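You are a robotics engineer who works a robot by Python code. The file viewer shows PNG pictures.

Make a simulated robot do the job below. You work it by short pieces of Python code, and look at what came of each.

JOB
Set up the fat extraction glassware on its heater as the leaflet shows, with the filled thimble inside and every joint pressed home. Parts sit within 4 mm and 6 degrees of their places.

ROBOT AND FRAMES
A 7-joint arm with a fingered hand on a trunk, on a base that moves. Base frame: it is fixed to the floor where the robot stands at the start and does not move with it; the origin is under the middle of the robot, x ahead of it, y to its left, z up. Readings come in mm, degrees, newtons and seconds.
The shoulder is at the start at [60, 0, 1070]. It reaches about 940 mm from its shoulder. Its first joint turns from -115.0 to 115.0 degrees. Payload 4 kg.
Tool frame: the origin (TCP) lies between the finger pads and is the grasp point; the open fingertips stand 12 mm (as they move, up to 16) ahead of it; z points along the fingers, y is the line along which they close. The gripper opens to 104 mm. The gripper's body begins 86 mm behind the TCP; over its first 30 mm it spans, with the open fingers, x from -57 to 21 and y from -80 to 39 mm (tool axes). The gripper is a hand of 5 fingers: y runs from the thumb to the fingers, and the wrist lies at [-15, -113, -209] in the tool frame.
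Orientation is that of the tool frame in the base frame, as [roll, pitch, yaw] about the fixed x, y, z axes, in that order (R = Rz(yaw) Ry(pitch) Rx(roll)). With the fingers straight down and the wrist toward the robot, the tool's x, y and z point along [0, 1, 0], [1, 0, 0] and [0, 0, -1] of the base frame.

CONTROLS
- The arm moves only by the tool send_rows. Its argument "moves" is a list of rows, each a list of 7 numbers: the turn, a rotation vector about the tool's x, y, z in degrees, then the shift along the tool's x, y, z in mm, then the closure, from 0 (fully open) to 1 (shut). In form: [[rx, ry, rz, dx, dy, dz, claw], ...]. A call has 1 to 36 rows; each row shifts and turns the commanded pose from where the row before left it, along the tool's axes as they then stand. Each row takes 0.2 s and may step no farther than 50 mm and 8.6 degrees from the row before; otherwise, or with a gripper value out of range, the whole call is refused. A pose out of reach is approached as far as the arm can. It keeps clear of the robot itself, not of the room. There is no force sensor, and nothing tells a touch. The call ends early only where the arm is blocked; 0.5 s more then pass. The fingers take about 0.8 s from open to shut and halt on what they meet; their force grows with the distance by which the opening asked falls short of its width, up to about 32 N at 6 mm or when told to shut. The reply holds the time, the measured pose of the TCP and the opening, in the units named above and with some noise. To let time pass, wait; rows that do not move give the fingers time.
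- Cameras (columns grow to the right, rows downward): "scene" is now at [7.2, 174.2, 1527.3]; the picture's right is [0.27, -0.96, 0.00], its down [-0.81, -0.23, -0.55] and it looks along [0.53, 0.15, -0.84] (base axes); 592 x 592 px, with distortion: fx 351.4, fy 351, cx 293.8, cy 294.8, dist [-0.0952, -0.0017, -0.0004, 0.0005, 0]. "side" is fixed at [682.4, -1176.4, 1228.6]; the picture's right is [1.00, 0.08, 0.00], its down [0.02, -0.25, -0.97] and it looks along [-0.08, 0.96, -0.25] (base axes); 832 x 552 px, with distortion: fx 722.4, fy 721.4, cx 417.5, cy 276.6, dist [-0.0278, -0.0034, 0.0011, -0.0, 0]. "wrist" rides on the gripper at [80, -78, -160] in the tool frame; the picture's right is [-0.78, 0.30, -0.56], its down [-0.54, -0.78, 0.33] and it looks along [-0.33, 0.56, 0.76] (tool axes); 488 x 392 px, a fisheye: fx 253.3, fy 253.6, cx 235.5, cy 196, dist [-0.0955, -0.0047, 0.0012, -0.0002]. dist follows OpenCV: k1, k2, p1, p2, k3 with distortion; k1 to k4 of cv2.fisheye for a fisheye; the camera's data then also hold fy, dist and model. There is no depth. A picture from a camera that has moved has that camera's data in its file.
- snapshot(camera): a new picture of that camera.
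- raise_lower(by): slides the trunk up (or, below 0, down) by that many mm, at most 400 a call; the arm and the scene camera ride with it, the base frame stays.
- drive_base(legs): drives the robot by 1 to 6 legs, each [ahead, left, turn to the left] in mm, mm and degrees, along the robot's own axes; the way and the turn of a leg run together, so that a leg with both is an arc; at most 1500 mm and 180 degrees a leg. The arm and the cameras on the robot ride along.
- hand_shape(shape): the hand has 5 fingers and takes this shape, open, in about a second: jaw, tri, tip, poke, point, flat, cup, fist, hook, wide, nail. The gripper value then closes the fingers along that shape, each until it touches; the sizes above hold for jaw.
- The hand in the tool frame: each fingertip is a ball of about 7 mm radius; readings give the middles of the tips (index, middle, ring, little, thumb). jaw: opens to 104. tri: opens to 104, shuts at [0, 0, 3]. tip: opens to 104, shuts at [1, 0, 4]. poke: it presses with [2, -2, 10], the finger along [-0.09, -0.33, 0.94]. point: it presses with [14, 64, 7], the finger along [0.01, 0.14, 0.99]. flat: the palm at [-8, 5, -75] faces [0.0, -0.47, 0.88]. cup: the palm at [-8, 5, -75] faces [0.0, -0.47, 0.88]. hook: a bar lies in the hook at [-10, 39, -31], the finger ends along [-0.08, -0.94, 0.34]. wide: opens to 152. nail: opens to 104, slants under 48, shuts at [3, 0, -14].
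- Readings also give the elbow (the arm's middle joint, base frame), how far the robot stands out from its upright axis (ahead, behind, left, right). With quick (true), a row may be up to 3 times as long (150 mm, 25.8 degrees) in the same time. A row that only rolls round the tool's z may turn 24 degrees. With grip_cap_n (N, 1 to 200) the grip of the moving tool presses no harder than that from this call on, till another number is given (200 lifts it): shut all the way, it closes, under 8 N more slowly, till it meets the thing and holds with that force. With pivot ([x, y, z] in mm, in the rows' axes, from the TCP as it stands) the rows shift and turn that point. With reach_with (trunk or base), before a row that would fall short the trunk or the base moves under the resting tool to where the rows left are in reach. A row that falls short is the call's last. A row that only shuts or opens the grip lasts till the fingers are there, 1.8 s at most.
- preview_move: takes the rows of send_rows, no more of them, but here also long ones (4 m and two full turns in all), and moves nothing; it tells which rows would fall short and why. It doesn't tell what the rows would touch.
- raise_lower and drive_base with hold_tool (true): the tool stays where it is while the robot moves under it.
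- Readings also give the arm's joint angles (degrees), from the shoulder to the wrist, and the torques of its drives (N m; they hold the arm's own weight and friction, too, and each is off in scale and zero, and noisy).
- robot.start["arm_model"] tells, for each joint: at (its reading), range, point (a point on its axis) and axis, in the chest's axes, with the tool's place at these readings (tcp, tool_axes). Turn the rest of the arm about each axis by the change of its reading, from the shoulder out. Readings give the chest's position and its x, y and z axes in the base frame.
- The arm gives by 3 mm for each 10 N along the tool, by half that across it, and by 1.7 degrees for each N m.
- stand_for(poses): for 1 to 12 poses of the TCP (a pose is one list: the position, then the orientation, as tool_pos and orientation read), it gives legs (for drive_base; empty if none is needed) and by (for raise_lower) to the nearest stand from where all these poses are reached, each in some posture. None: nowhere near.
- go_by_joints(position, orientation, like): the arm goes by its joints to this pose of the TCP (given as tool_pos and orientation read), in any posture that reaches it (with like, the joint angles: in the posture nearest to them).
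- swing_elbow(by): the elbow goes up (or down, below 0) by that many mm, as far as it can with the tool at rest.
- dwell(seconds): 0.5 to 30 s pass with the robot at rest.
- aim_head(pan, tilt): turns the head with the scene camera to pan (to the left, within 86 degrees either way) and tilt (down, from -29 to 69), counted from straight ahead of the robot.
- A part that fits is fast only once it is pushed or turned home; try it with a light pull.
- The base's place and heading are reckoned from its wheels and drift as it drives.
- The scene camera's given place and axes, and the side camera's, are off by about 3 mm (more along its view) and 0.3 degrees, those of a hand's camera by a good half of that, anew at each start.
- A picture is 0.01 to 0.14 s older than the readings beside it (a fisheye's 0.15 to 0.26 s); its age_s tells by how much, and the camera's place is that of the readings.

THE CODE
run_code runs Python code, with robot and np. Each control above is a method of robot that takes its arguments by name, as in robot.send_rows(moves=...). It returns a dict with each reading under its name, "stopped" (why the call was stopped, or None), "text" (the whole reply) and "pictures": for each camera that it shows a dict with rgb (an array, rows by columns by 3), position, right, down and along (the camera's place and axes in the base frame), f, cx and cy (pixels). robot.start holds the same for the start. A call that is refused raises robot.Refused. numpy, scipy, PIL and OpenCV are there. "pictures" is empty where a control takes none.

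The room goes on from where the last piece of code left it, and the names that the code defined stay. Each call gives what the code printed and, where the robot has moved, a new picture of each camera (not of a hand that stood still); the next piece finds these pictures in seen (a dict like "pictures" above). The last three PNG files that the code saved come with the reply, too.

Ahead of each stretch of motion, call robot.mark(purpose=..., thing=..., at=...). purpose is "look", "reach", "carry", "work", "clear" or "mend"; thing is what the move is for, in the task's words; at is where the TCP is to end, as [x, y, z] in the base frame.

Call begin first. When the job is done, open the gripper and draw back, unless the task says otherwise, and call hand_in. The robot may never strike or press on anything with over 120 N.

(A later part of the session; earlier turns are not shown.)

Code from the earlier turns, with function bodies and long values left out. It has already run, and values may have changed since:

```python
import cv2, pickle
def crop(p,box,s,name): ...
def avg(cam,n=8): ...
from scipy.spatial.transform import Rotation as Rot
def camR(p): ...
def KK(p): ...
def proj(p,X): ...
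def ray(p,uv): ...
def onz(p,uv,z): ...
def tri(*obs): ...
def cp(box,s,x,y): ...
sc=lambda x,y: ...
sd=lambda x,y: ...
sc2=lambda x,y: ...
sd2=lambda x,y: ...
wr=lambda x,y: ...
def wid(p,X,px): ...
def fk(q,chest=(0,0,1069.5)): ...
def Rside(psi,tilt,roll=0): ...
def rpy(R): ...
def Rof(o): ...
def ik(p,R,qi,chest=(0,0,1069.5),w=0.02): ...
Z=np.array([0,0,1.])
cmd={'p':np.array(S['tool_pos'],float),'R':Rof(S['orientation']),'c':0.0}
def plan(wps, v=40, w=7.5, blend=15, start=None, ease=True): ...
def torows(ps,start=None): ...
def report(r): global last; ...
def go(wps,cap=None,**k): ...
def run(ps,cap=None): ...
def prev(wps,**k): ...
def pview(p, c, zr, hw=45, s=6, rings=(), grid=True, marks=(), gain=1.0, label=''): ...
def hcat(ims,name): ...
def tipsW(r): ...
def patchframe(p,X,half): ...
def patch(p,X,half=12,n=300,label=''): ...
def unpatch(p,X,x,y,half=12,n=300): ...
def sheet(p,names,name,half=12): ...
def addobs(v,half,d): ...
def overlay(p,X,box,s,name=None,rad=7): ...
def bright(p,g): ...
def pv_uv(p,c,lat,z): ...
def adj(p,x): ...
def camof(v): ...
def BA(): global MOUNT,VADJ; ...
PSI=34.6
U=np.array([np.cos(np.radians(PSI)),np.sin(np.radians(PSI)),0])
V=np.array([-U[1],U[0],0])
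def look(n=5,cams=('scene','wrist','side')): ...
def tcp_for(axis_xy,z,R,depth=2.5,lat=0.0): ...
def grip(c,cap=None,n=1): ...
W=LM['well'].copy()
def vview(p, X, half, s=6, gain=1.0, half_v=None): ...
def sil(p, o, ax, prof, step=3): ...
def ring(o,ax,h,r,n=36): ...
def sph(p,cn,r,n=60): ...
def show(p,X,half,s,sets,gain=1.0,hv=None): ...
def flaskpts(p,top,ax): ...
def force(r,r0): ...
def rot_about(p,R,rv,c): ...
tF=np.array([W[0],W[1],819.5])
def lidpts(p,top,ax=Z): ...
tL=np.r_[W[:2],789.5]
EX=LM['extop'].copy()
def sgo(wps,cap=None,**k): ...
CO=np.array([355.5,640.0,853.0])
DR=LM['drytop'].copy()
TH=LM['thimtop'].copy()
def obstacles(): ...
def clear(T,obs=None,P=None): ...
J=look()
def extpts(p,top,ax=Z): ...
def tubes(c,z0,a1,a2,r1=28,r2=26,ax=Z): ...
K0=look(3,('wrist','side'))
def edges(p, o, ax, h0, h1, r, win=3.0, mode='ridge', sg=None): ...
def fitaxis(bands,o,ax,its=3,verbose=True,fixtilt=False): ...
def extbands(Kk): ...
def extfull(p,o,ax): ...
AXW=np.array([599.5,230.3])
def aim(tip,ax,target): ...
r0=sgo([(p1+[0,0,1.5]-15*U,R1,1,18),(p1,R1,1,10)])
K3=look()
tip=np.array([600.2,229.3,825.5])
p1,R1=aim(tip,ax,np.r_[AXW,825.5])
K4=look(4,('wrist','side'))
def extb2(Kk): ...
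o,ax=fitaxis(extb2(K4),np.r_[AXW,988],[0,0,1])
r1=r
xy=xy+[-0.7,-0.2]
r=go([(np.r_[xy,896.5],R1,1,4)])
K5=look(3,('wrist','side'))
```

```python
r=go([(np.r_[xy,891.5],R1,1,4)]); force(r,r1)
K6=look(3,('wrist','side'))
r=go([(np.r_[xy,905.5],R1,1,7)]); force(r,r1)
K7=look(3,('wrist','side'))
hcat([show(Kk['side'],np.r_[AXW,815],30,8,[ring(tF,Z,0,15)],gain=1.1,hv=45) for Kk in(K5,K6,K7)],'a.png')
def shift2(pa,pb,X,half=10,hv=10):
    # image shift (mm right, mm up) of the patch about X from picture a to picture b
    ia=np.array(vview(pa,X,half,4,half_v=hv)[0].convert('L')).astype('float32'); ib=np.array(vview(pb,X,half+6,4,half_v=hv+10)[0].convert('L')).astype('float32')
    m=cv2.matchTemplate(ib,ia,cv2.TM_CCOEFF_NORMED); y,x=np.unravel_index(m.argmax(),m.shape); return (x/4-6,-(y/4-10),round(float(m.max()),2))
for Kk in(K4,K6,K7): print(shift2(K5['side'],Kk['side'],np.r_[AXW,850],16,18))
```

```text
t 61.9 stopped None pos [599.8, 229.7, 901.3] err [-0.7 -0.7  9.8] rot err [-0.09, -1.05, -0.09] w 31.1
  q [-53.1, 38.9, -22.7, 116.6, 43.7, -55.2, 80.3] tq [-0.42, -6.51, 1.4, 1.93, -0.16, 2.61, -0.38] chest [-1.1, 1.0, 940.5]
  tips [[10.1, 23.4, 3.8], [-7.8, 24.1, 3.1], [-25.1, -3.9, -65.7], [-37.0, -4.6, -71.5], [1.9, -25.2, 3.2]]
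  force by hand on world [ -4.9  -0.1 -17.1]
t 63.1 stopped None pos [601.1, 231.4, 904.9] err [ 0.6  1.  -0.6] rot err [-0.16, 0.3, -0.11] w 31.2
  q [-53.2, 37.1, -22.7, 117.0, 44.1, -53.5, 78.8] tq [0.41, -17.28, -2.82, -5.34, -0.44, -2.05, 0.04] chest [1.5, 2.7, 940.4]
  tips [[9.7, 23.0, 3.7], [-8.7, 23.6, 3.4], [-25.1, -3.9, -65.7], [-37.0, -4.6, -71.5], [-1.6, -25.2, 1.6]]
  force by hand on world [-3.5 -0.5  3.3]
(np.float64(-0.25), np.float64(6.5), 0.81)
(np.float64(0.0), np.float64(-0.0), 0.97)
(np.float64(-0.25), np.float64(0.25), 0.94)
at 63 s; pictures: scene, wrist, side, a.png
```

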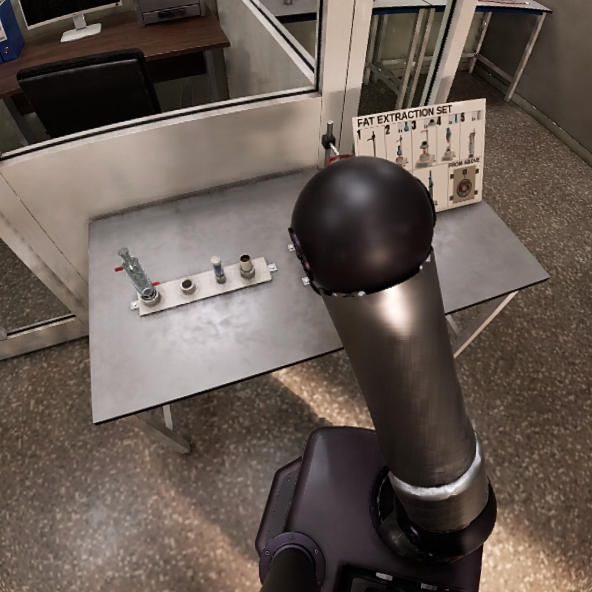

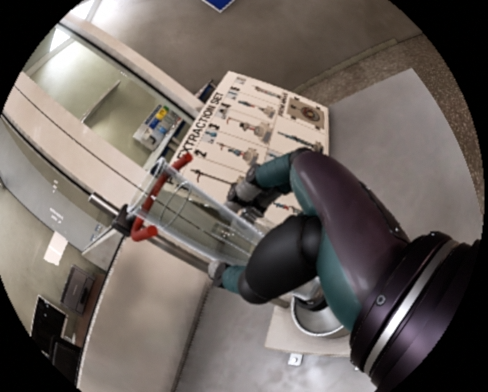

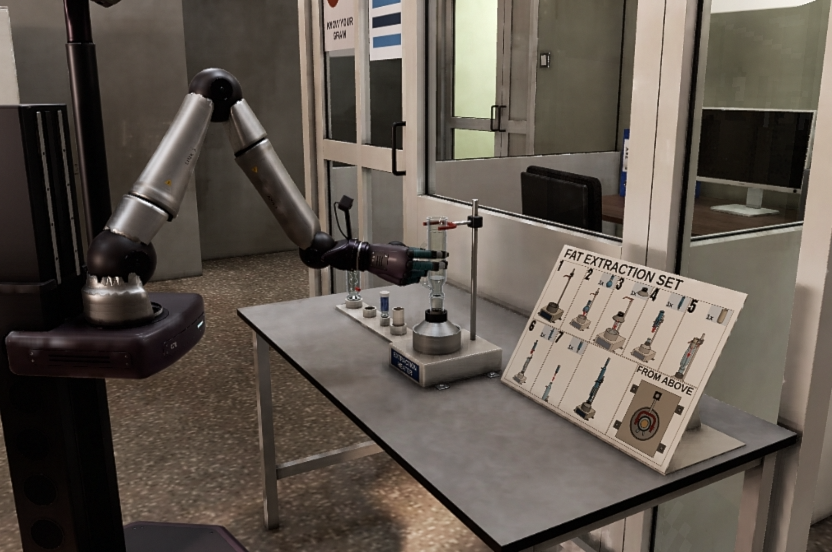

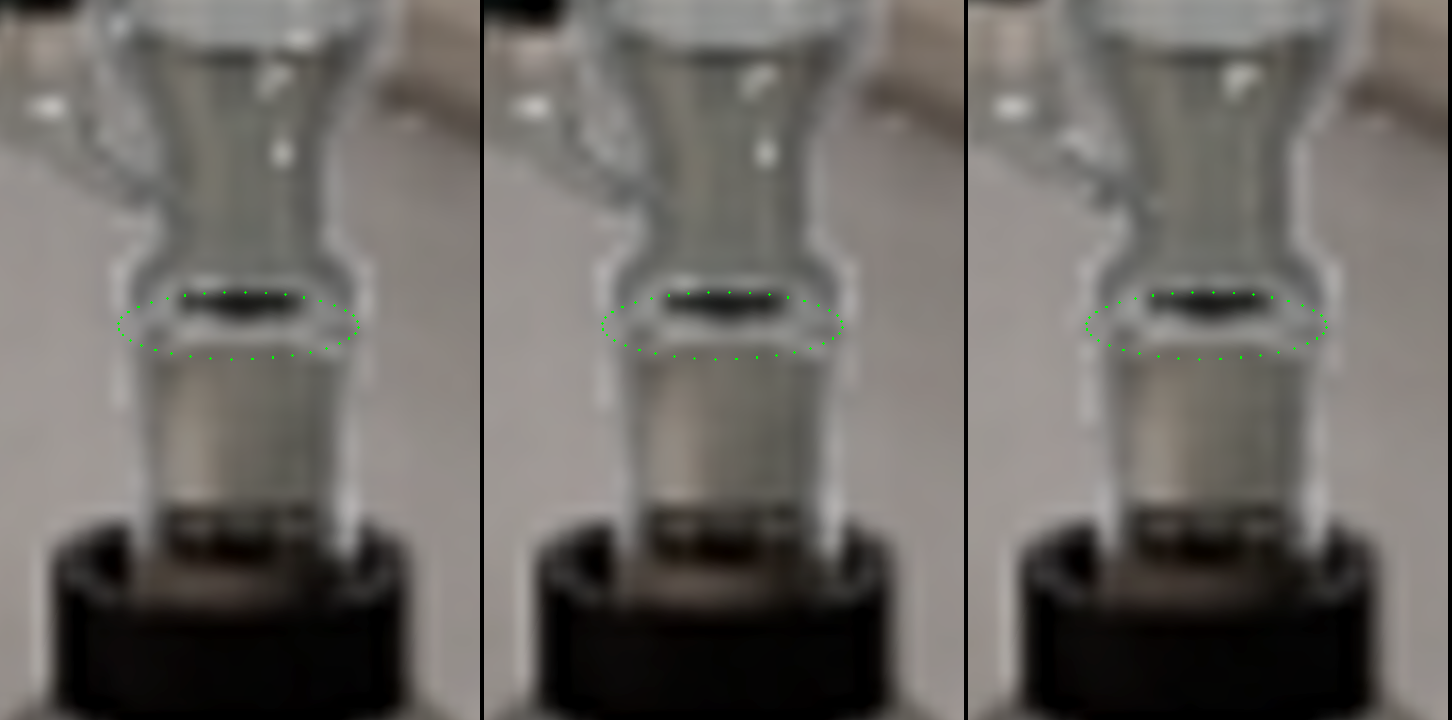

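```python
robot.mark(purpose='clear',thing='extractor',at=(np.r_[xy,903]-65*U).tolist())
r=run([(np.r_[xy,903],R1,1),(np.r_[xy,903],R1,0.42)])
K8=look(3,('wrist','side'))
RT=Rside(PSI+4,28); GT=tcp_for(TH,717.5,RT,3.0,-0.3)
robot.mark(purpose='reach',thing='thimble',at=GT.tolist())
p0=cmd['p'].copy()
wps=[(p0-62*U,R1,0.4,25),(p0-75*U+110*V-[0,0,45],Rside(PSI+2,16),0.42),(GT-50*RT[:,2]+[0,0,8],RT,0.45,36)]
r=sgo(wps)
M0=look()
def thpts(p,top,ax=Z): return np.vstack([ring(top,ax,0,13.3),sil(p,top,ax,[(-42,13.3),(0,13.3)],4)])
ET=np.r_[AXW+[0.4,0],981.3]
hcat([show(M0[k],TH-[0,0,20],35,7,[thpts(M0[k],TH),tipsW(r)],gain=1.1,hv=50) for k in('wrist','side','scene')],'a.png')
hcat([show(M0[k],ET-[0,0,100],52,4.5,[np.vstack([extpts(M0[k],ET),ring(tF,Z,0,15)]),tubes(ET,ET[2]-852.8,-22,22,31,32)],gain=1.1,hv=125) for k in('side','scene')]+[show(K8['wrist'],ET-[0,0,70],52,4.5,[extpts(K8['wrist'],ET),tubes(ET,ET[2]-852.8,-22,22,31,32)],hv=125),show(K0['wrist'],EX-[0,0,70],52,4.5,[extpts(K0['wrist'],EX),tubes(EX,0,-22,22,31,32)],hv=125)],'b.png')
```

```text
t 64.8 stopped None pos [600.8, 231.7, 904.4] err [0.3 1.3 1.4] rot err [-0.16, 0.09, -0.2] w 59.8
  q [-54.1, 37.5, -23.7, 117.0, 44.0, -53.2, 79.6] tq [0.65, -15.01, -2.74, -4.51, -0.21, -1.27, -0.02] chest [1.1, 2.7, 939.9]
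  tips [[9.0, 36.9, 4.3], [-9.3, 37.5, 4.0], [-24.5, -6.6, -56.1], [-36.1, -9.0, -62.1], [-0.4, -37.9, 3.9]]
13 rows: every row is in reach
fingertips at the last pose, as now bent (base frame): [[490.0, 380.0, 757.0], [484.0, 375.0, 741.0], [410.0, 372.0, 754.0], [399.0, 366.0, 748.0], [439.0, 435.0, 749.0]]
t 67.9 stopped None pos [460.2, 406.0, 750.3] err [-0.7  2.2 -0.1] rot err [0.26, -0.18, -0.12] w 57.5
  q [-71.7, 52.0, -9.0, 105.1, 80.7, -55.0, 49.5] tq [0.41, -17.64, -2.03, -3.62, -0.45, -1.11, 0.0] chest [0.9, 2.0, 938.5]
  tips [[7.8, 35.9, 4.2], [-9.5, 36.6, 4.3], [-24.9, -6.8, -55.2], [-35.4, -7.8, -62.2], [0.7, -35.7, 3.1]]
at 68 s; pictures: scene, wrist, side, a.png, b.png
```

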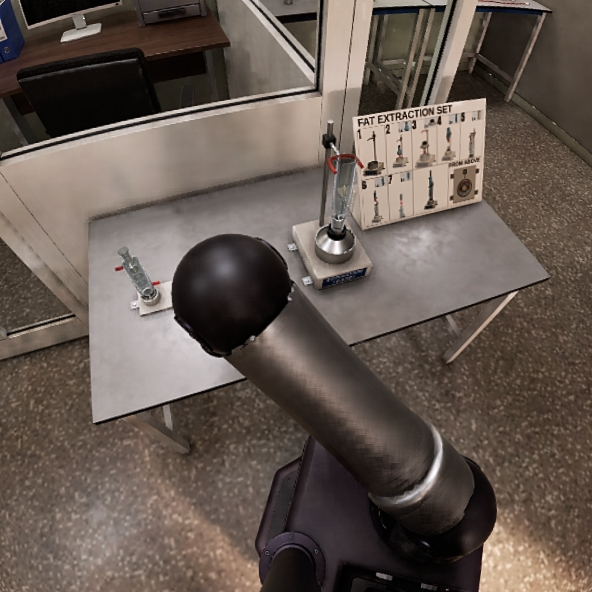

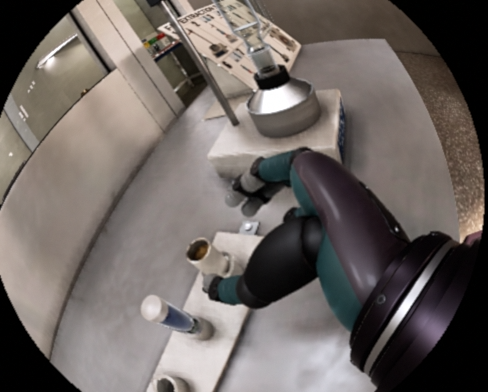

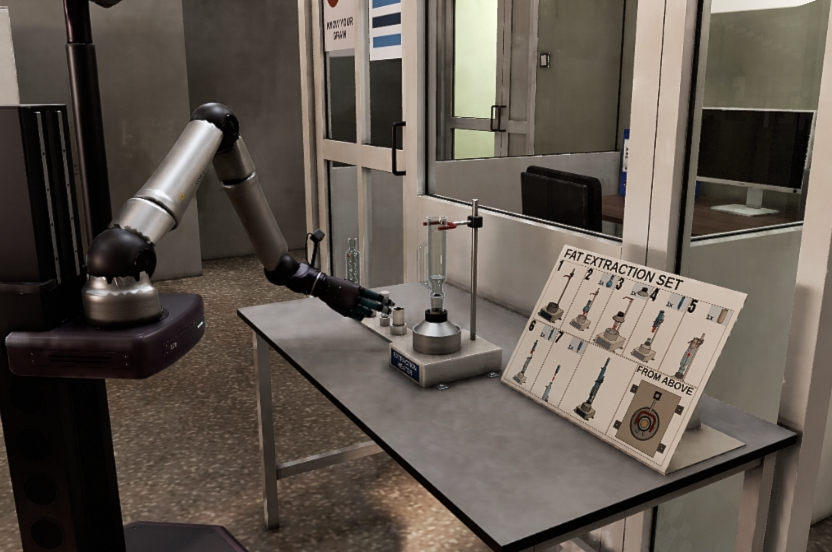

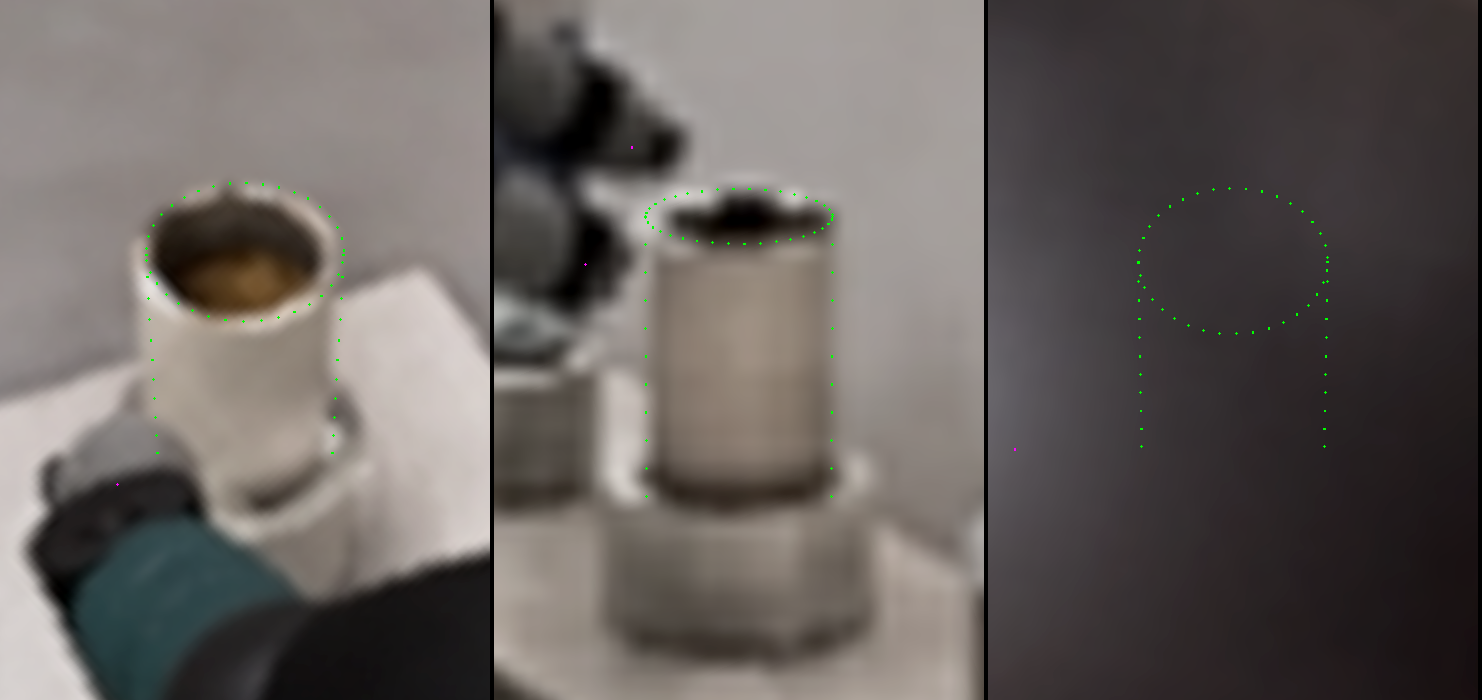

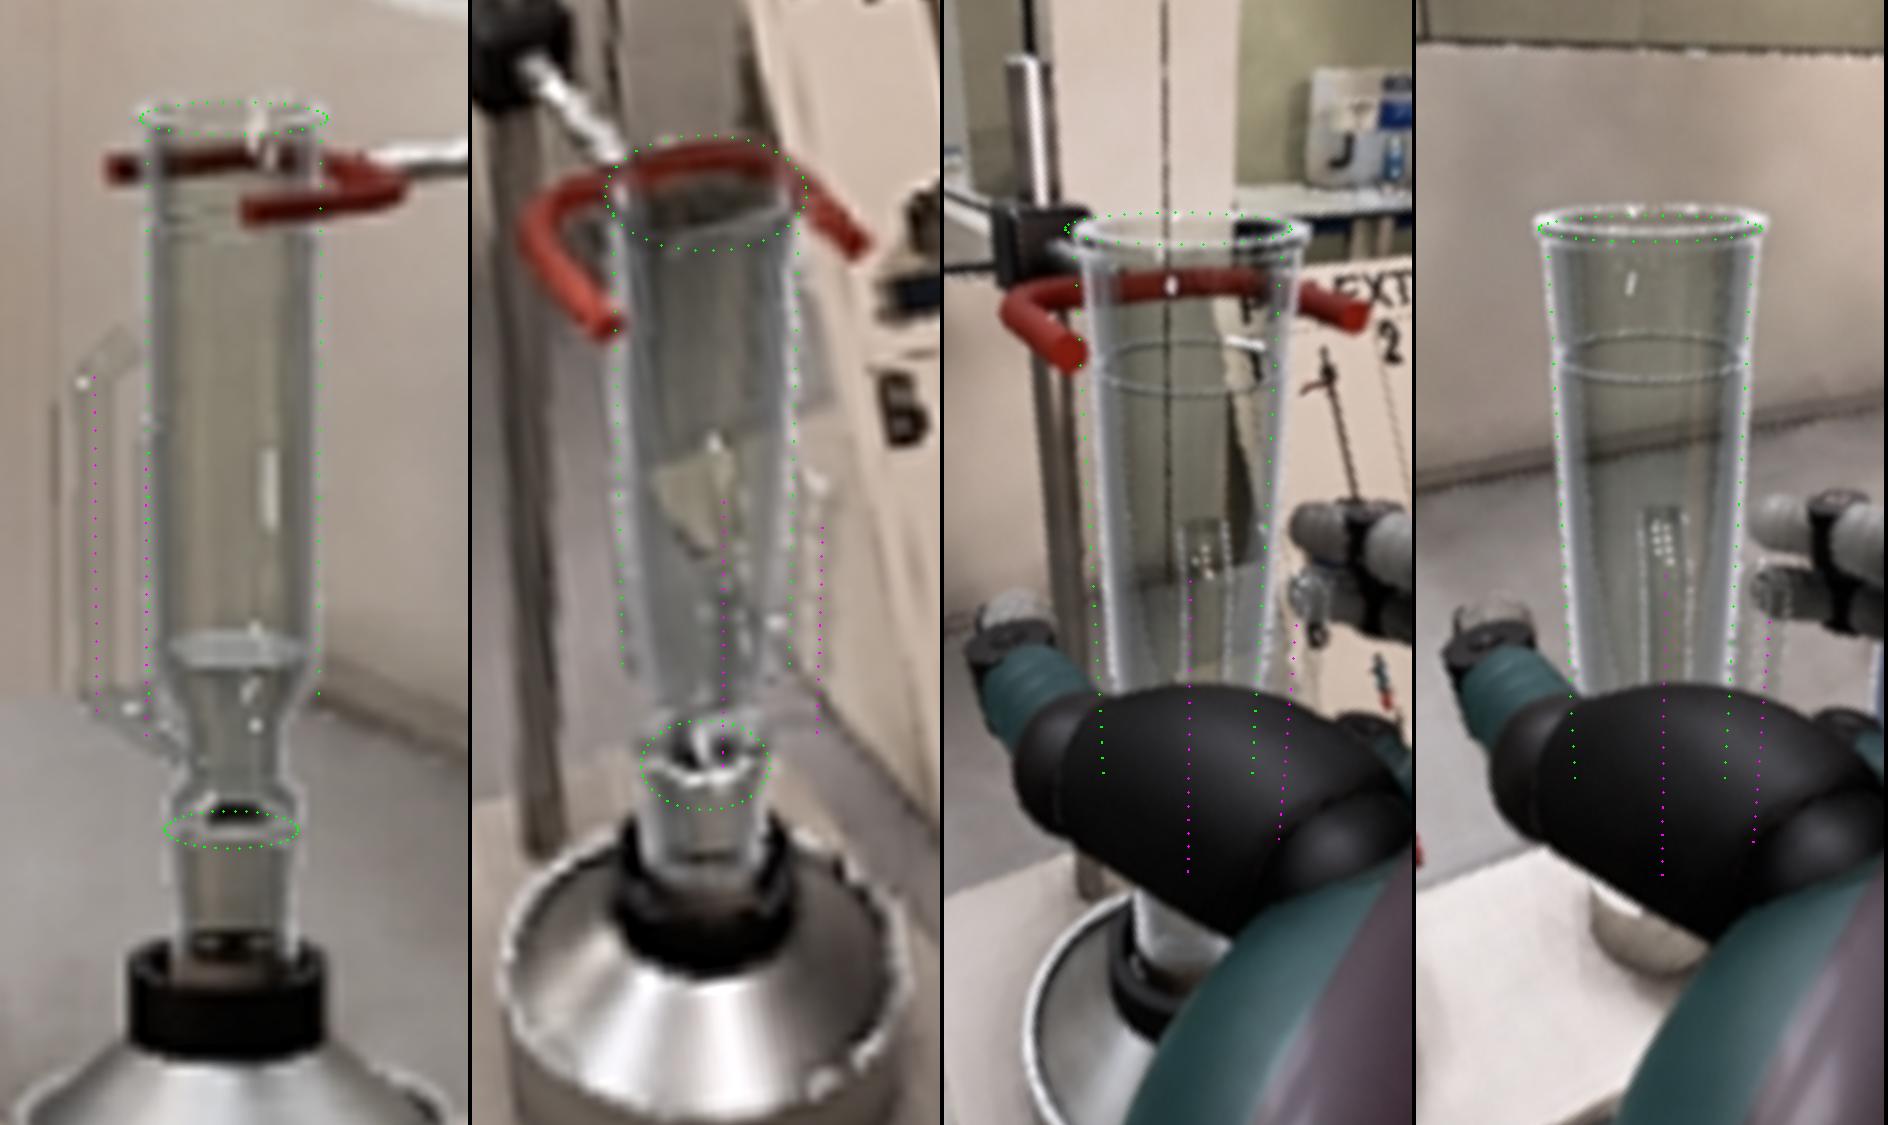

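```python
GT2=GT+[0.3,-0.4,0]
r=sgo([(GT2-18*RT[:,2],RT,0.52,22),(GT2,RT,0.60,12)])
M1=look(3,('wrist','side'))
print((tipsW(r)-np.r_[TH[:2],0])@np.array([U,V,Z]).T)
hcat([show(M1[k],TH-[0,0,20],35,7,[thpts(M1[k],TH),tipsW(r)],gain=1.1,hv=50) for k in('wrist','side')],'a.png')
```

```text
6 rows: every row is in reach
fingertips at the last pose, as now bent (base frame): [[524.0, 408.0, 724.0], [518.0, 403.0, 709.0], [444.0, 399.0, 723.0], [435.0, 393.0, 717.0], [476.0, 461.0, 718.0]]
t 69.5 stopped None pos [494.7, 430.7, 719.9] err [-1.  -0.2  1. ] rot err [0.33, -0.12, -0.15] w 42.7
  q [-68.7, 59.5, -9.0, 95.3, 80.4, -53.2, 47.2] tq [0.95, -19.54, -2.51, -4.02, -0.52, -1.0, -0.02] chest [1.1, 2.1, 938.5]
  tips [[7.8, 27.7, 4.9], [-8.9, 27.5, 2.4], [-24.9, -6.8, -55.2], [-37.2, -8.0, -61.7], [0.0, -29.4, 3.1]]
[[  6.3 -27.7 724.4]
 [ -3.7 -28.1 710.8]
 [-64.3   2.1 723.5]
 [-75.8   2.6 715.7]
 [ -2.8  28.9 718.6]]
at 69 s; pictures: scene, wrist, side, a.png
```

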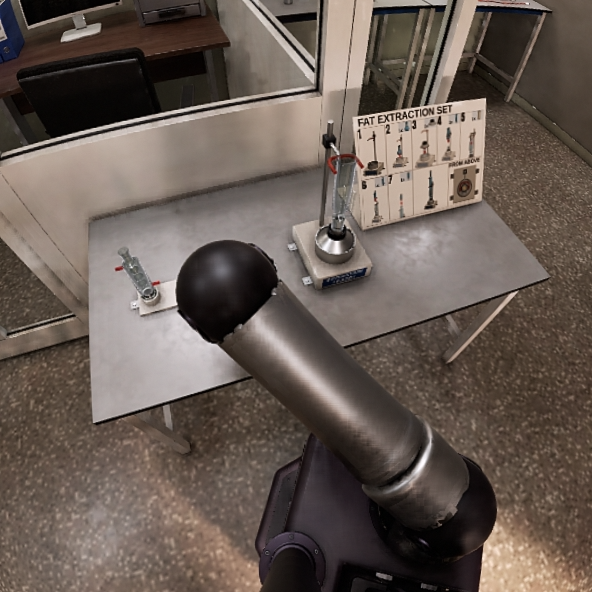

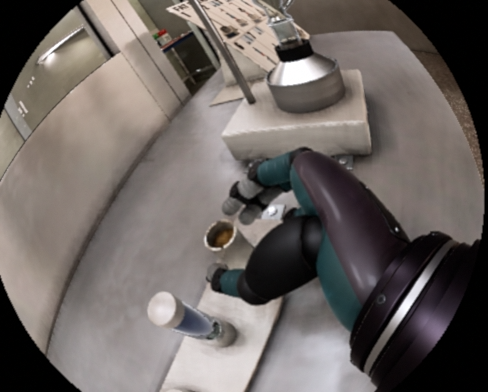

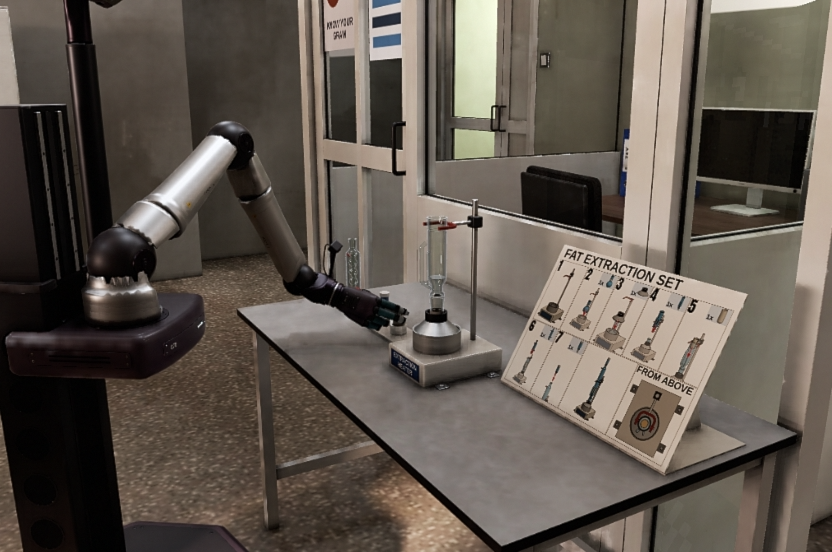

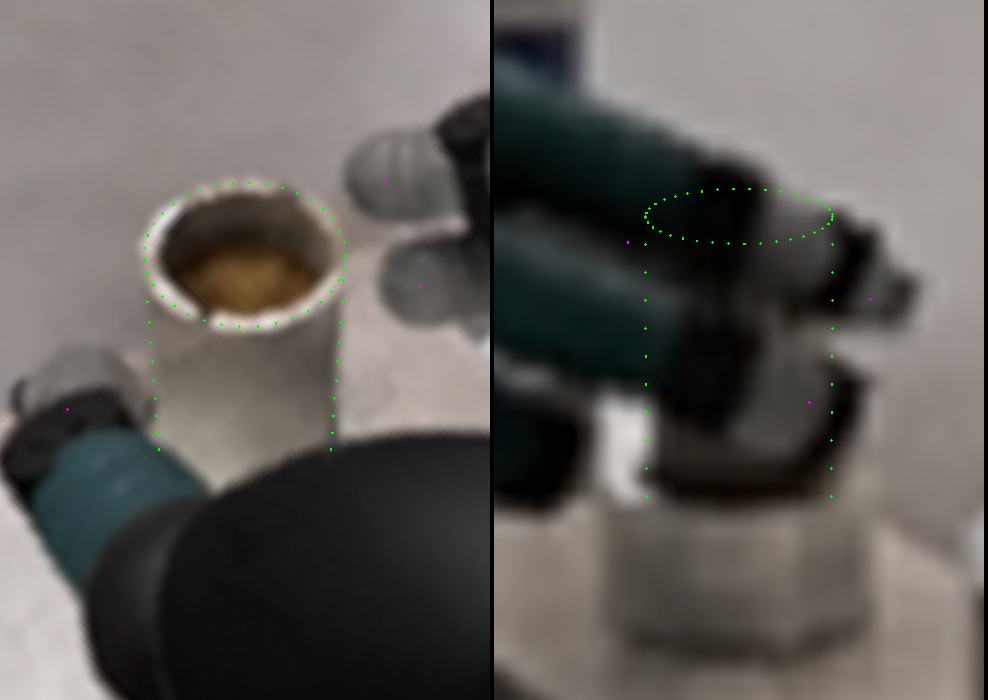

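```python
r=grip(1.0,7); pT=np.array(r['tool_pos'])
M2=look(3,('wrist',))
PT=np.r_[ET[:2]+GT2[:2]-TH[:2],1043]
robot.mark(purpose='carry',thing='thimble',at=[PT[0],PT[1],1001])
wps=[(GT2+[0,0,32],RT,1,14),(PT+150*V-10*U-[0,0,60],RT,1),(PT+60*V+[0,0,10],RT,1),(PT+[0,0,4],RT,1,25),(PT,RT,1,10)]
r=sgo(wps,v=40)
if r:
    M3=look()
    tT=TH+np.array(r['tool_pos'])-pT
    def thfull(p,top,ax=Z): return np.vstack([ring(top,ax,0,13.3),sil(p,top,ax,[(-62,13.3),(0,13.3)],4)])
    hcat([show(M2['wrist'],TH-[0,0,30],35,6,[thpts(M2['wrist'],TH)],hv=70)]+[show(M3[k],tT-[0,0,45],38,6,[thfull(M3[k],tT),extpts(M3[k],ET)],gain=1.1,hv=70) for k in('wrist','side','scene')],'a.png')
```

```text
t 71.1 stopped None pos [494.7, 430.9, 720.2] err [-1.  -0.   1.3] rot err [0.33, -0.12, -0.15] w 20.2
  q [-68.7, 59.4, -9.0, 95.3, 80.4, -53.2, 47.2] tq [0.2, -20.14, -2.07, -3.66, -0.36, -1.01, -0.05] chest [1.0, 2.1, 938.5]
  tips [[8.9, 14.2, 5.0], [-9.1, 16.6, 4.5], [-24.5, -7.0, -57.5], [-35.9, -8.1, -64.2], [0.1, -21.8, 3.5]]
17 rows: every row is in reach
fingertips at the last pose, as now bent (base frame): [[614.0, 223.0, 1049.0], [608.0, 216.0, 1034.0], [545.0, 195.0, 1048.0], [536.0, 189.0, 1042.0], [587.0, 247.0, 1042.0]]
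t 75.2 stopped None pos [598.3, 228.5, 1043.4] err [-0.   0.5  0.4] rot err [-0.26, -0.21, -0.12] w 19.2
  q [-47.8, 10.2, -17.7, 106.7, 91.0, -28.4, -2.6] tq [0.68, -10.95, -0.91, -8.02, -0.61, -0.38, 0.02] chest [0.0, 1.2, 938.8]
  tips [[8.7, 13.8, 3.8], [-9.2, 15.2, 3.8], [-24.6, -4.1, -65.1], [-37.6, -5.4, -71.2], [0.1, -22.3, 3.0]]
at 75 s; pictures: scene, wrist, side, a.png
```

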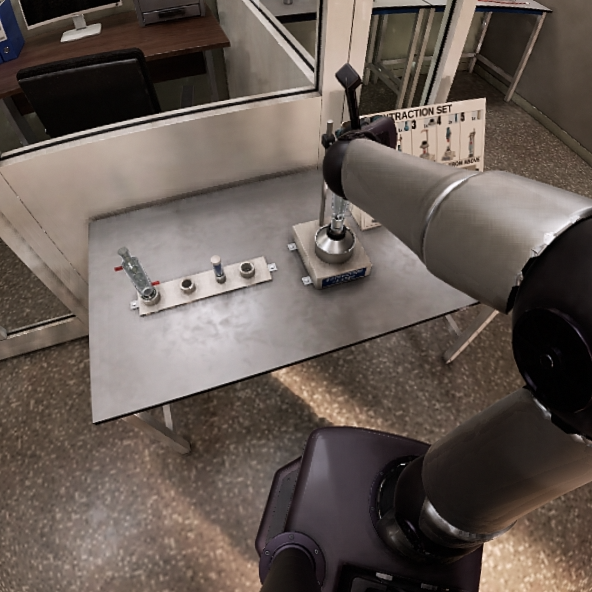

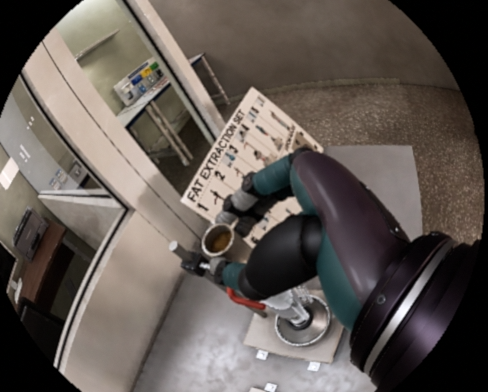

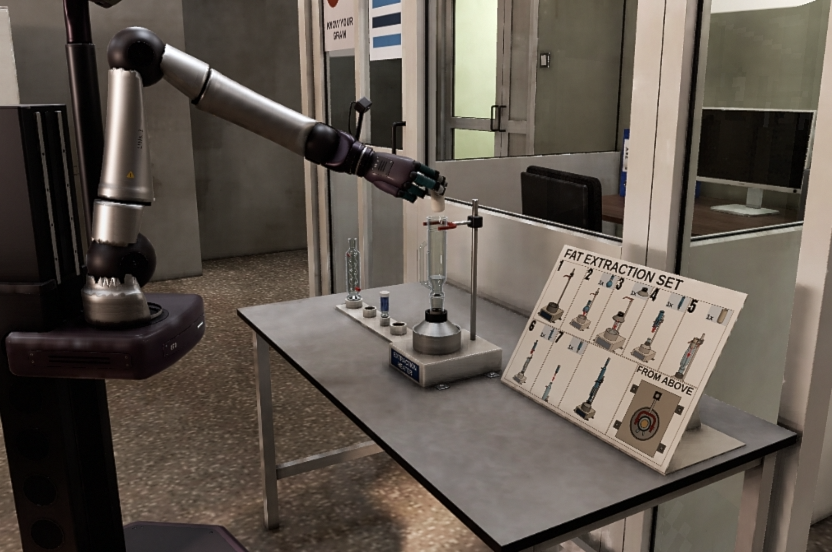

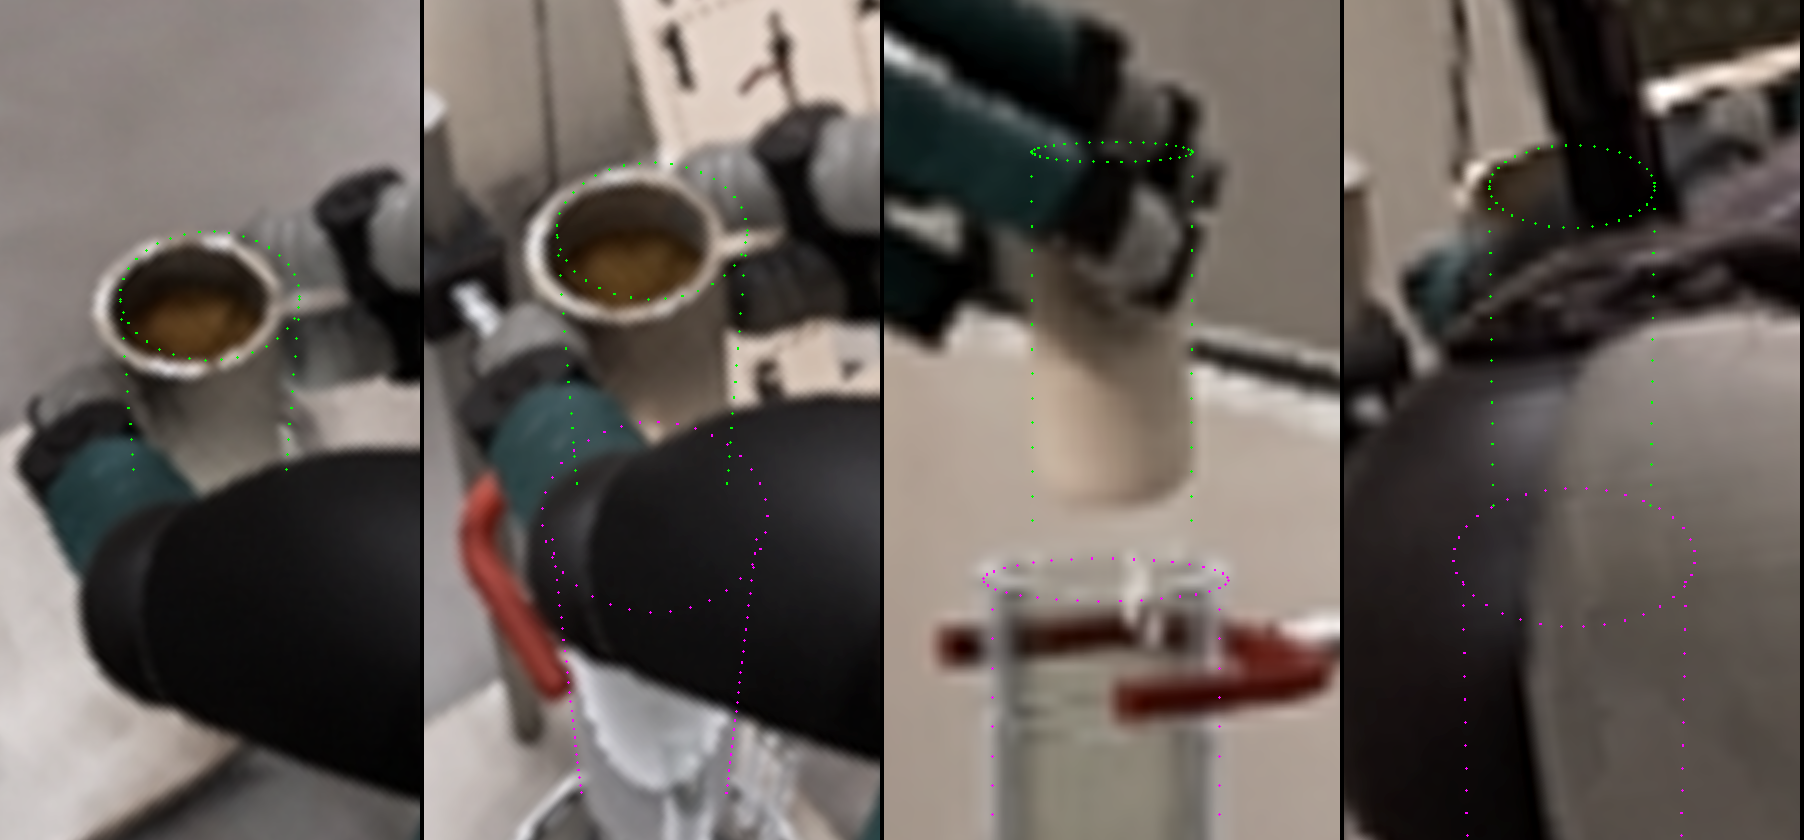

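```python
tip=np.array([601.4,230.3,995.5]); ax=np.array([-3.2,3.7,57.])
p1,R1=aim(tip,ax,np.r_[ET[:2],995.5]); print(p1)
r0=r
r=sgo([(p1-[0,0,6],R1,1,6),(p1-[0,0,40.5],R1,1,11)],w=3); force(r,r0)
M4=look(4,('wrist','side')); print(tipsW(r))
tT=np.r_[ET[:2],1012.5]
hcat([show(M4[k],tT-[0,0,35],38,7,[thfull(M4[k],tT),extpts(M4[k],ET)],gain=1.1,hv=60) for k in('wrist','side')],'a.png')
```

```text
[ 599.5  224.9 1042.9]
7 rows: every row is in reach
fingertips at the last pose, as now bent (base frame): [[615.0, 219.0, 1008.0], [608.0, 214.0, 992.0], [544.0, 185.0, 1012.0], [534.0, 179.0, 1004.0], [589.0, 245.0, 1004.0]]
t 77.0 stopped None pos [599.9, 225.8, 1003.4] err [0.4 0.9 1. ] rot err [-0.22, 0.01, -0.18] w 19.1
  q [-49.4, 13.3, -21.7, 109.1, 87.0, -23.4, 7.2] tq [0.92, -10.67, -1.26, -7.53, -0.56, -0.37, 0.02] chest [0.9, 1.5, 940.5]
  tips [[8.7, 13.8, 3.8], [-9.2, 15.2, 3.8], [-24.6, -4.1, -65.1], [-37.6, -5.4, -71.2], [0.1, -22.3, 3.0]]
  force by hand on world [-0.2 -0.5 -0.7]
[[ 614.6  219.3 1008.1]
 [ 608.   213.9  992.3]
 [ 543.8  185.6 1013. ]
 [ 533.5  180.  1004.5]
 [ 588.1  245.  1003.9]]
at 77 s; pictures: scene, wrist, side, a.png
```

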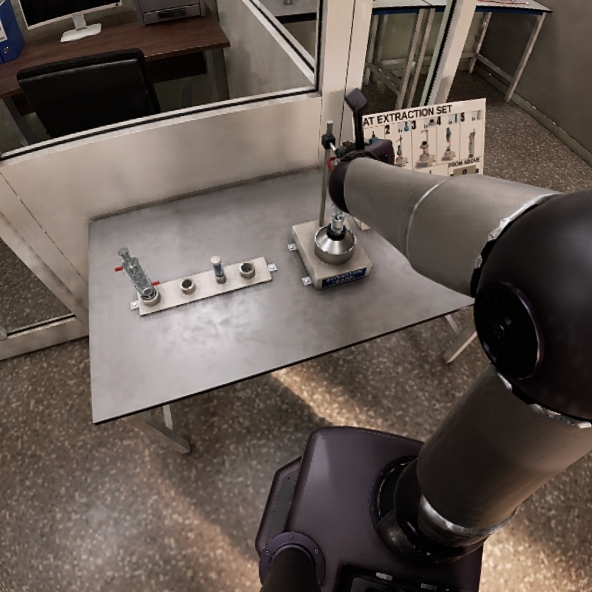

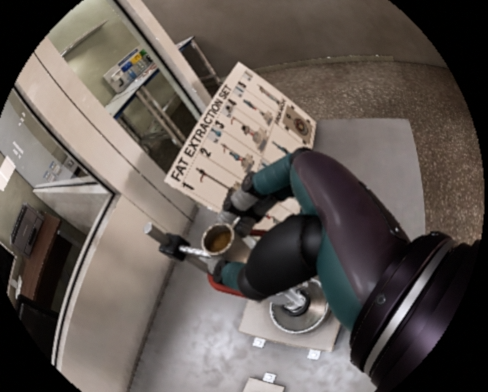

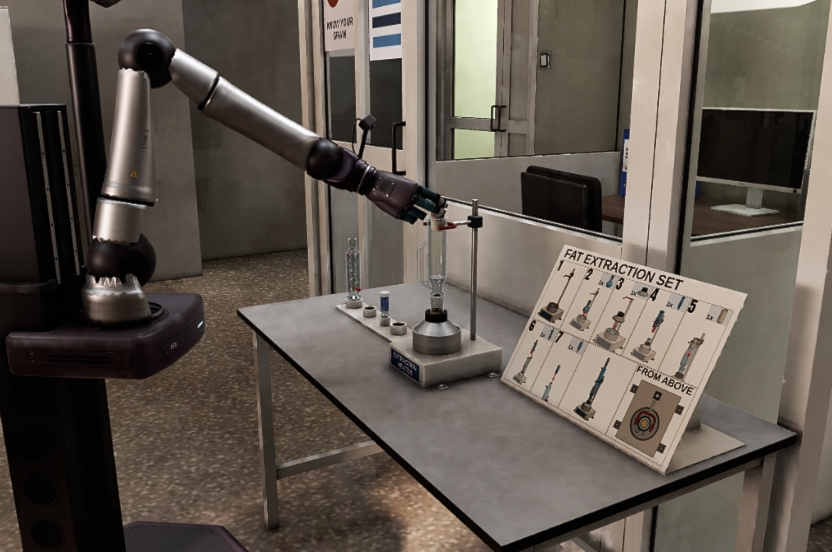

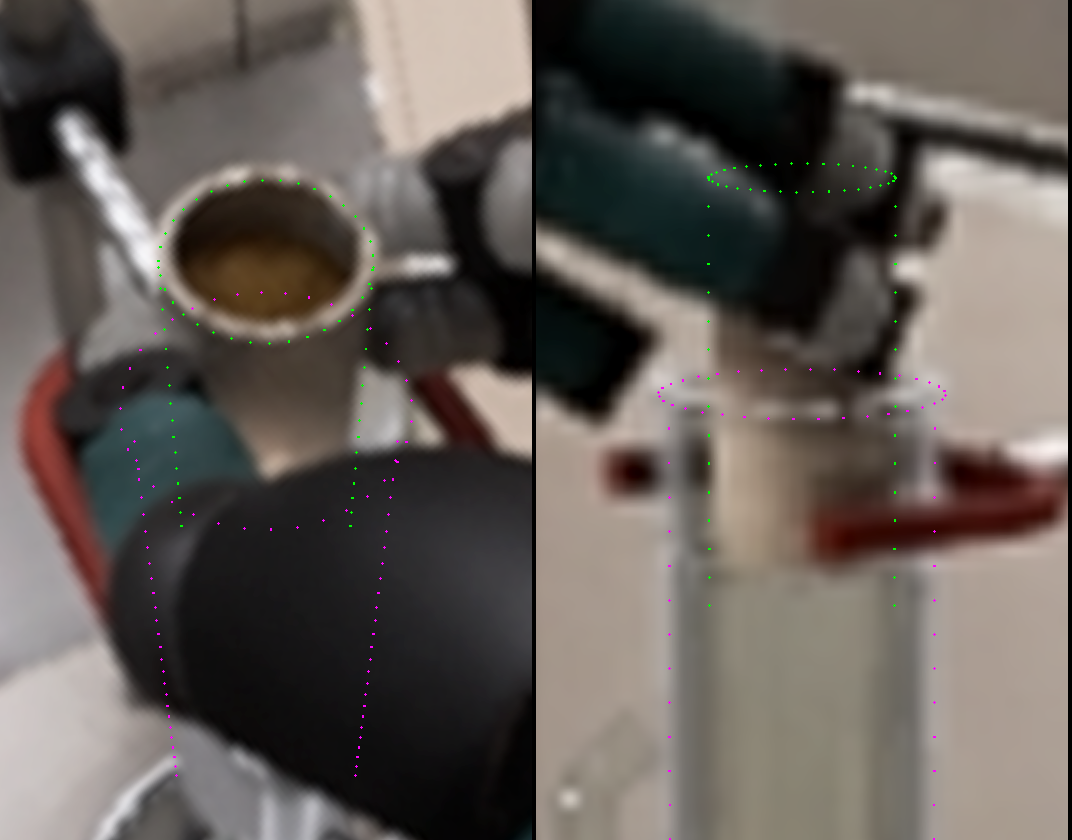

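```python
robot.mark(purpose='clear',thing='thimble',at=(cmd['p']-60*U+[0,0,15]).tolist())
r=run([(cmd['p']-[0,0,1],cmd['R'],0.72),(cmd['p']-[0,0,1],cmd['R'],0.58)])
M5=look(4,('wrist','side'))
hcat([show(M5['side'],ET-[0,0,80],45,5,[extpts(M5['side'],ET)],hv=110),show(M5['wrist'],ET-[0,0,60],45,5,[extpts(M5['wrist'],ET)],hv=110)],'a.png')
```

```text
t 78.6 stopped None pos [599.6, 225.7, 1001.3] err [ 0.1  0.8 -0.1] rot err [-0.22, 0.01, -0.18] w 44.4
  q [-49.3, 13.4, -21.7, 109.2, 86.6, -23.3, 7.6] tq [0.54, -11.22, -1.13, -7.63, -0.47, -0.44, -0.01] chest [0.9, 1.5, 940.5]
  tips [[9.4, 29.6, 4.0], [-8.5, 28.8, 3.5], [-25.6, -7.2, -55.0], [-35.5, -8.3, -62.0], [0.1, -29.8, 3.4]]
at 79 s; pictures: scene, wrist, side, a.png
```

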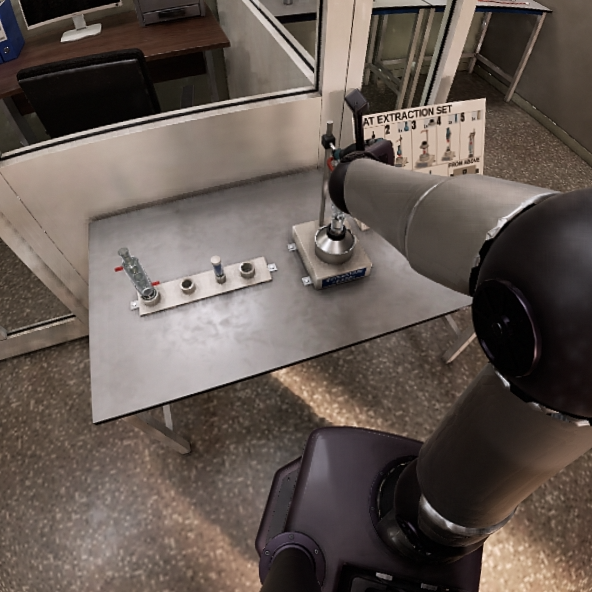

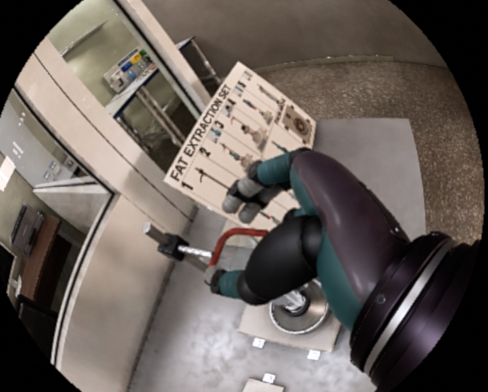

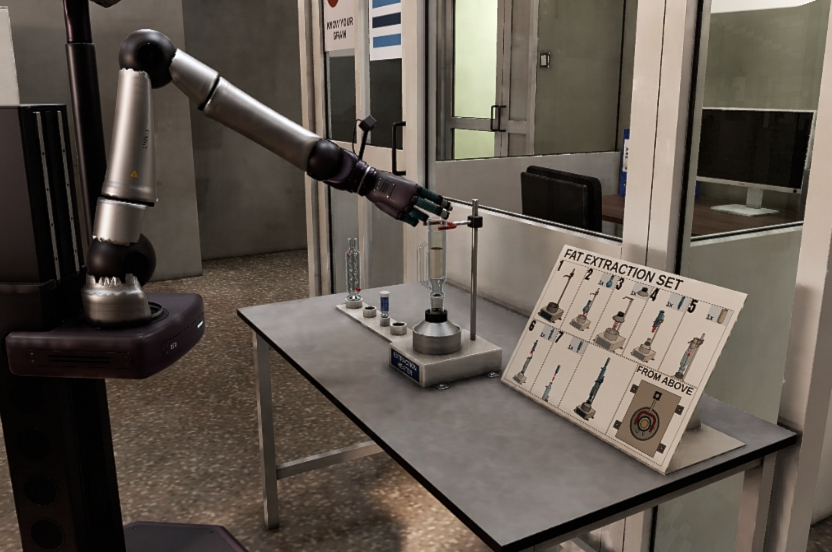

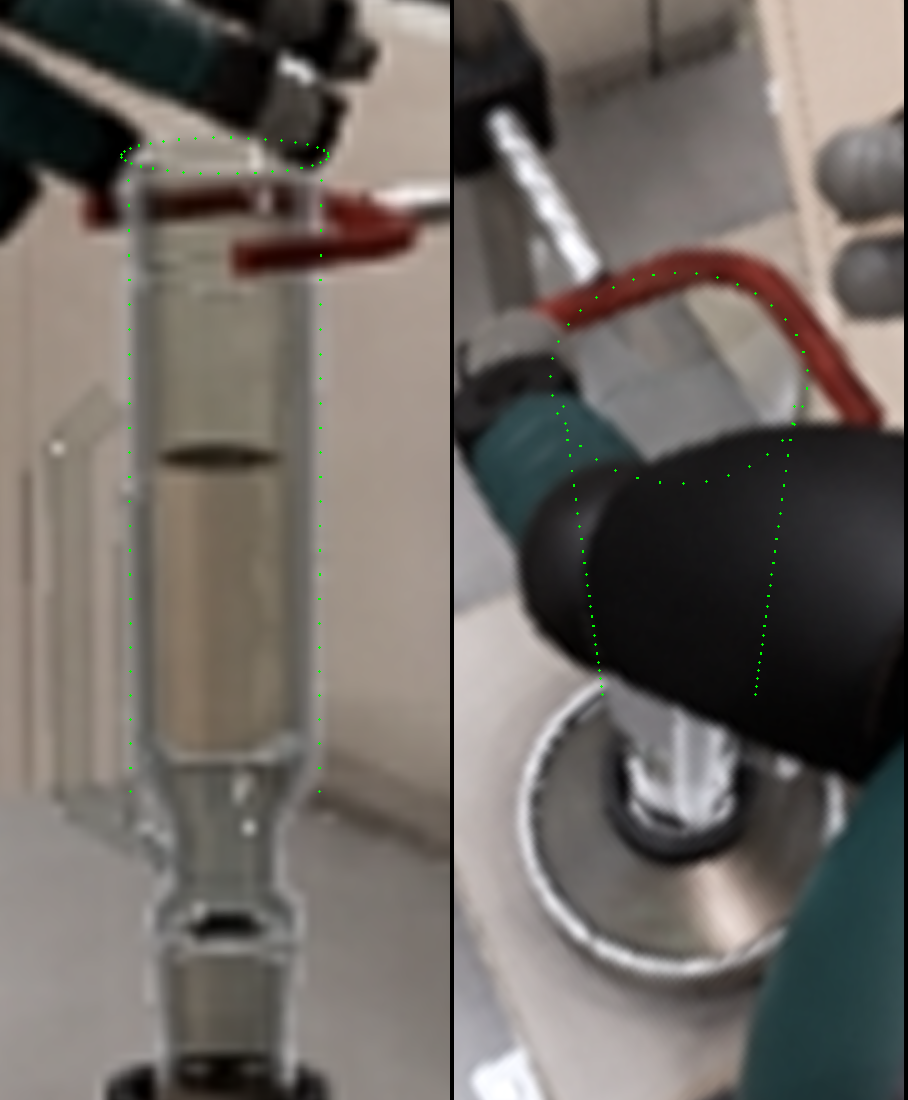

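```python
def cobands(pw,ps): return [(pw,a,b,17,'ridge',1) for a,b in((-75,-58),(-100,-80),(-125,-105))]+[(pw,-20,-8,9,'ridge',.7)]+[(ps,a,b,17,'ridge',.7) for a,b in((-75,-58),(-100,-80),(-120,-105))]
for pw in(J['wrist'],K0['wrist']):
    o,ax=fitaxis(cobands(pw,M5['side']),CO,[0,0,1]); print(o,np.round(np.degrees(ax[:2]),2).tolist(),o-75*ax)
CO[:2]=(o-75*ax)[:2]
def copts(p,top,ax=Z,yaw=0):
    vv=Rot.from_rotvec(Z*np.radians(yaw)).apply(V)
    return np.vstack([ring(top,ax,0,10.5),sil(p,top,ax,[(-145,17),(-40,17),(-28,9),(-3,9)],4),sil(p,top,ax,[(-186,14.7),(-164,16)],4),ring(top,ax,-186,14.7)]+[top+np.array(ax)*h+vv*s*t for h,s in((-48,1),(-130,-1)) for t in(20,26,32,37)])
hcat([show(p,CO-[0,0,90],45,4.5,[copts(p,CO)],hv=115) for p in(J['wrist'],K0['wrist'],M5['side'],M5['scene'] if 'scene' in M5 else M3['scene'])],'a.png')
RC=Rside(PSI,6); GC=tcp_for(CO,776,RC,3.0,-0.3); print(GC)
p0=cmd['p'].copy()
wps=[(p0-65*U+[0,0,12],cmd['R'],0.5,25),(p0-85*U+150*V-[0,0,45],Rside(PSI,20),0.45),(GC-80*U-70*V+[0,0,25],RC,0.4),(GC-50*U,RC,0.4,30)]
prev(wps+[(GC,RC,0.45),(GC+[0,0,40],RC,0.45)],v=42)
for pp,RR,cc in plan(wps,v=42):
    T=np.eye(4);T[:3,:3]=RR;T[:3,3]=pp; print(clear(T,[(CO[:2],38,660,853),(DR[:2],14,660,753),(W[:2],21,660,982),(W[:2]-25*U[:2],18,830,935),(W[:2]+15*U[:2],42,962,972)]),end=' ')
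```

```text
[('f253', -66.5, -0.0, 18.5), ('f253', -90.0, -0.03, 18.2), ('f253', -115.0, 0.02, 17.6), ('f253', -14.0, 0.02, 9.8), ('r722', -66.5, -0.0, 18.3), ('r722', -90.0, -0.0, 18.3), ('r722', -112.5, -0.03, 18.2)]
[357.  642.4 853. ] [0.64, 0.64] [356.1 641.6 778. ]
[('f253', -66.5, -0.03, 18.4), ('f253', -90.0, -0.03, 17.8), ('f253', -115.0, 0.05, 16.7), ('f253', -14.0, 0.03, 9.7), ('r722', -66.5, -0.0, 18.3), ('r722', -90.0, -0.0, 18.3), ('r722', -112.5, -0.0, 18.1)]
[357.1 641.6 853. ] [0.61, 0.81] [356.3 640.6 778. ]
[354.  638.6 776.3]
21 rows: every row is in reach
fingertips at the last pose, as now bent (base frame): [[375.0, 618.0, 825.0], [373.0, 617.0, 808.0], [303.0, 613.0, 798.0], [296.0, 609.0, 787.0], [340.0, 666.0, 816.0]]
(np.float64(10.0), 4, 1) (np.float64(17.5), 4, 1) (np.float64(32.9), 4, 1) (np.float64(41.2), 4, 1) (np.float64(37.5), 4, 0) (np.float64(44.2), 4, 0) (np.float64(67.5), 4, 0) (np.float64(95.5), 4, 0) (np.float64(124.4), 4, 0) (np.float64(157.1), 4, 0) (np.float64(150.8), 1, 2) (np.float64(122.7), 0, 2) (np.float64(91.1), 0, 2) (np.float64(63.0), 0, 2) (np.float64(40.3), 0, 2) (np.float64(23.9), 0, 2) (np.float64(15.7), 0, 2) (np.float64(17.0), 0, 2) (np.float64(17.1), 0, 0)
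at 79 s; pictures: scene, wrist, side, a.png
```

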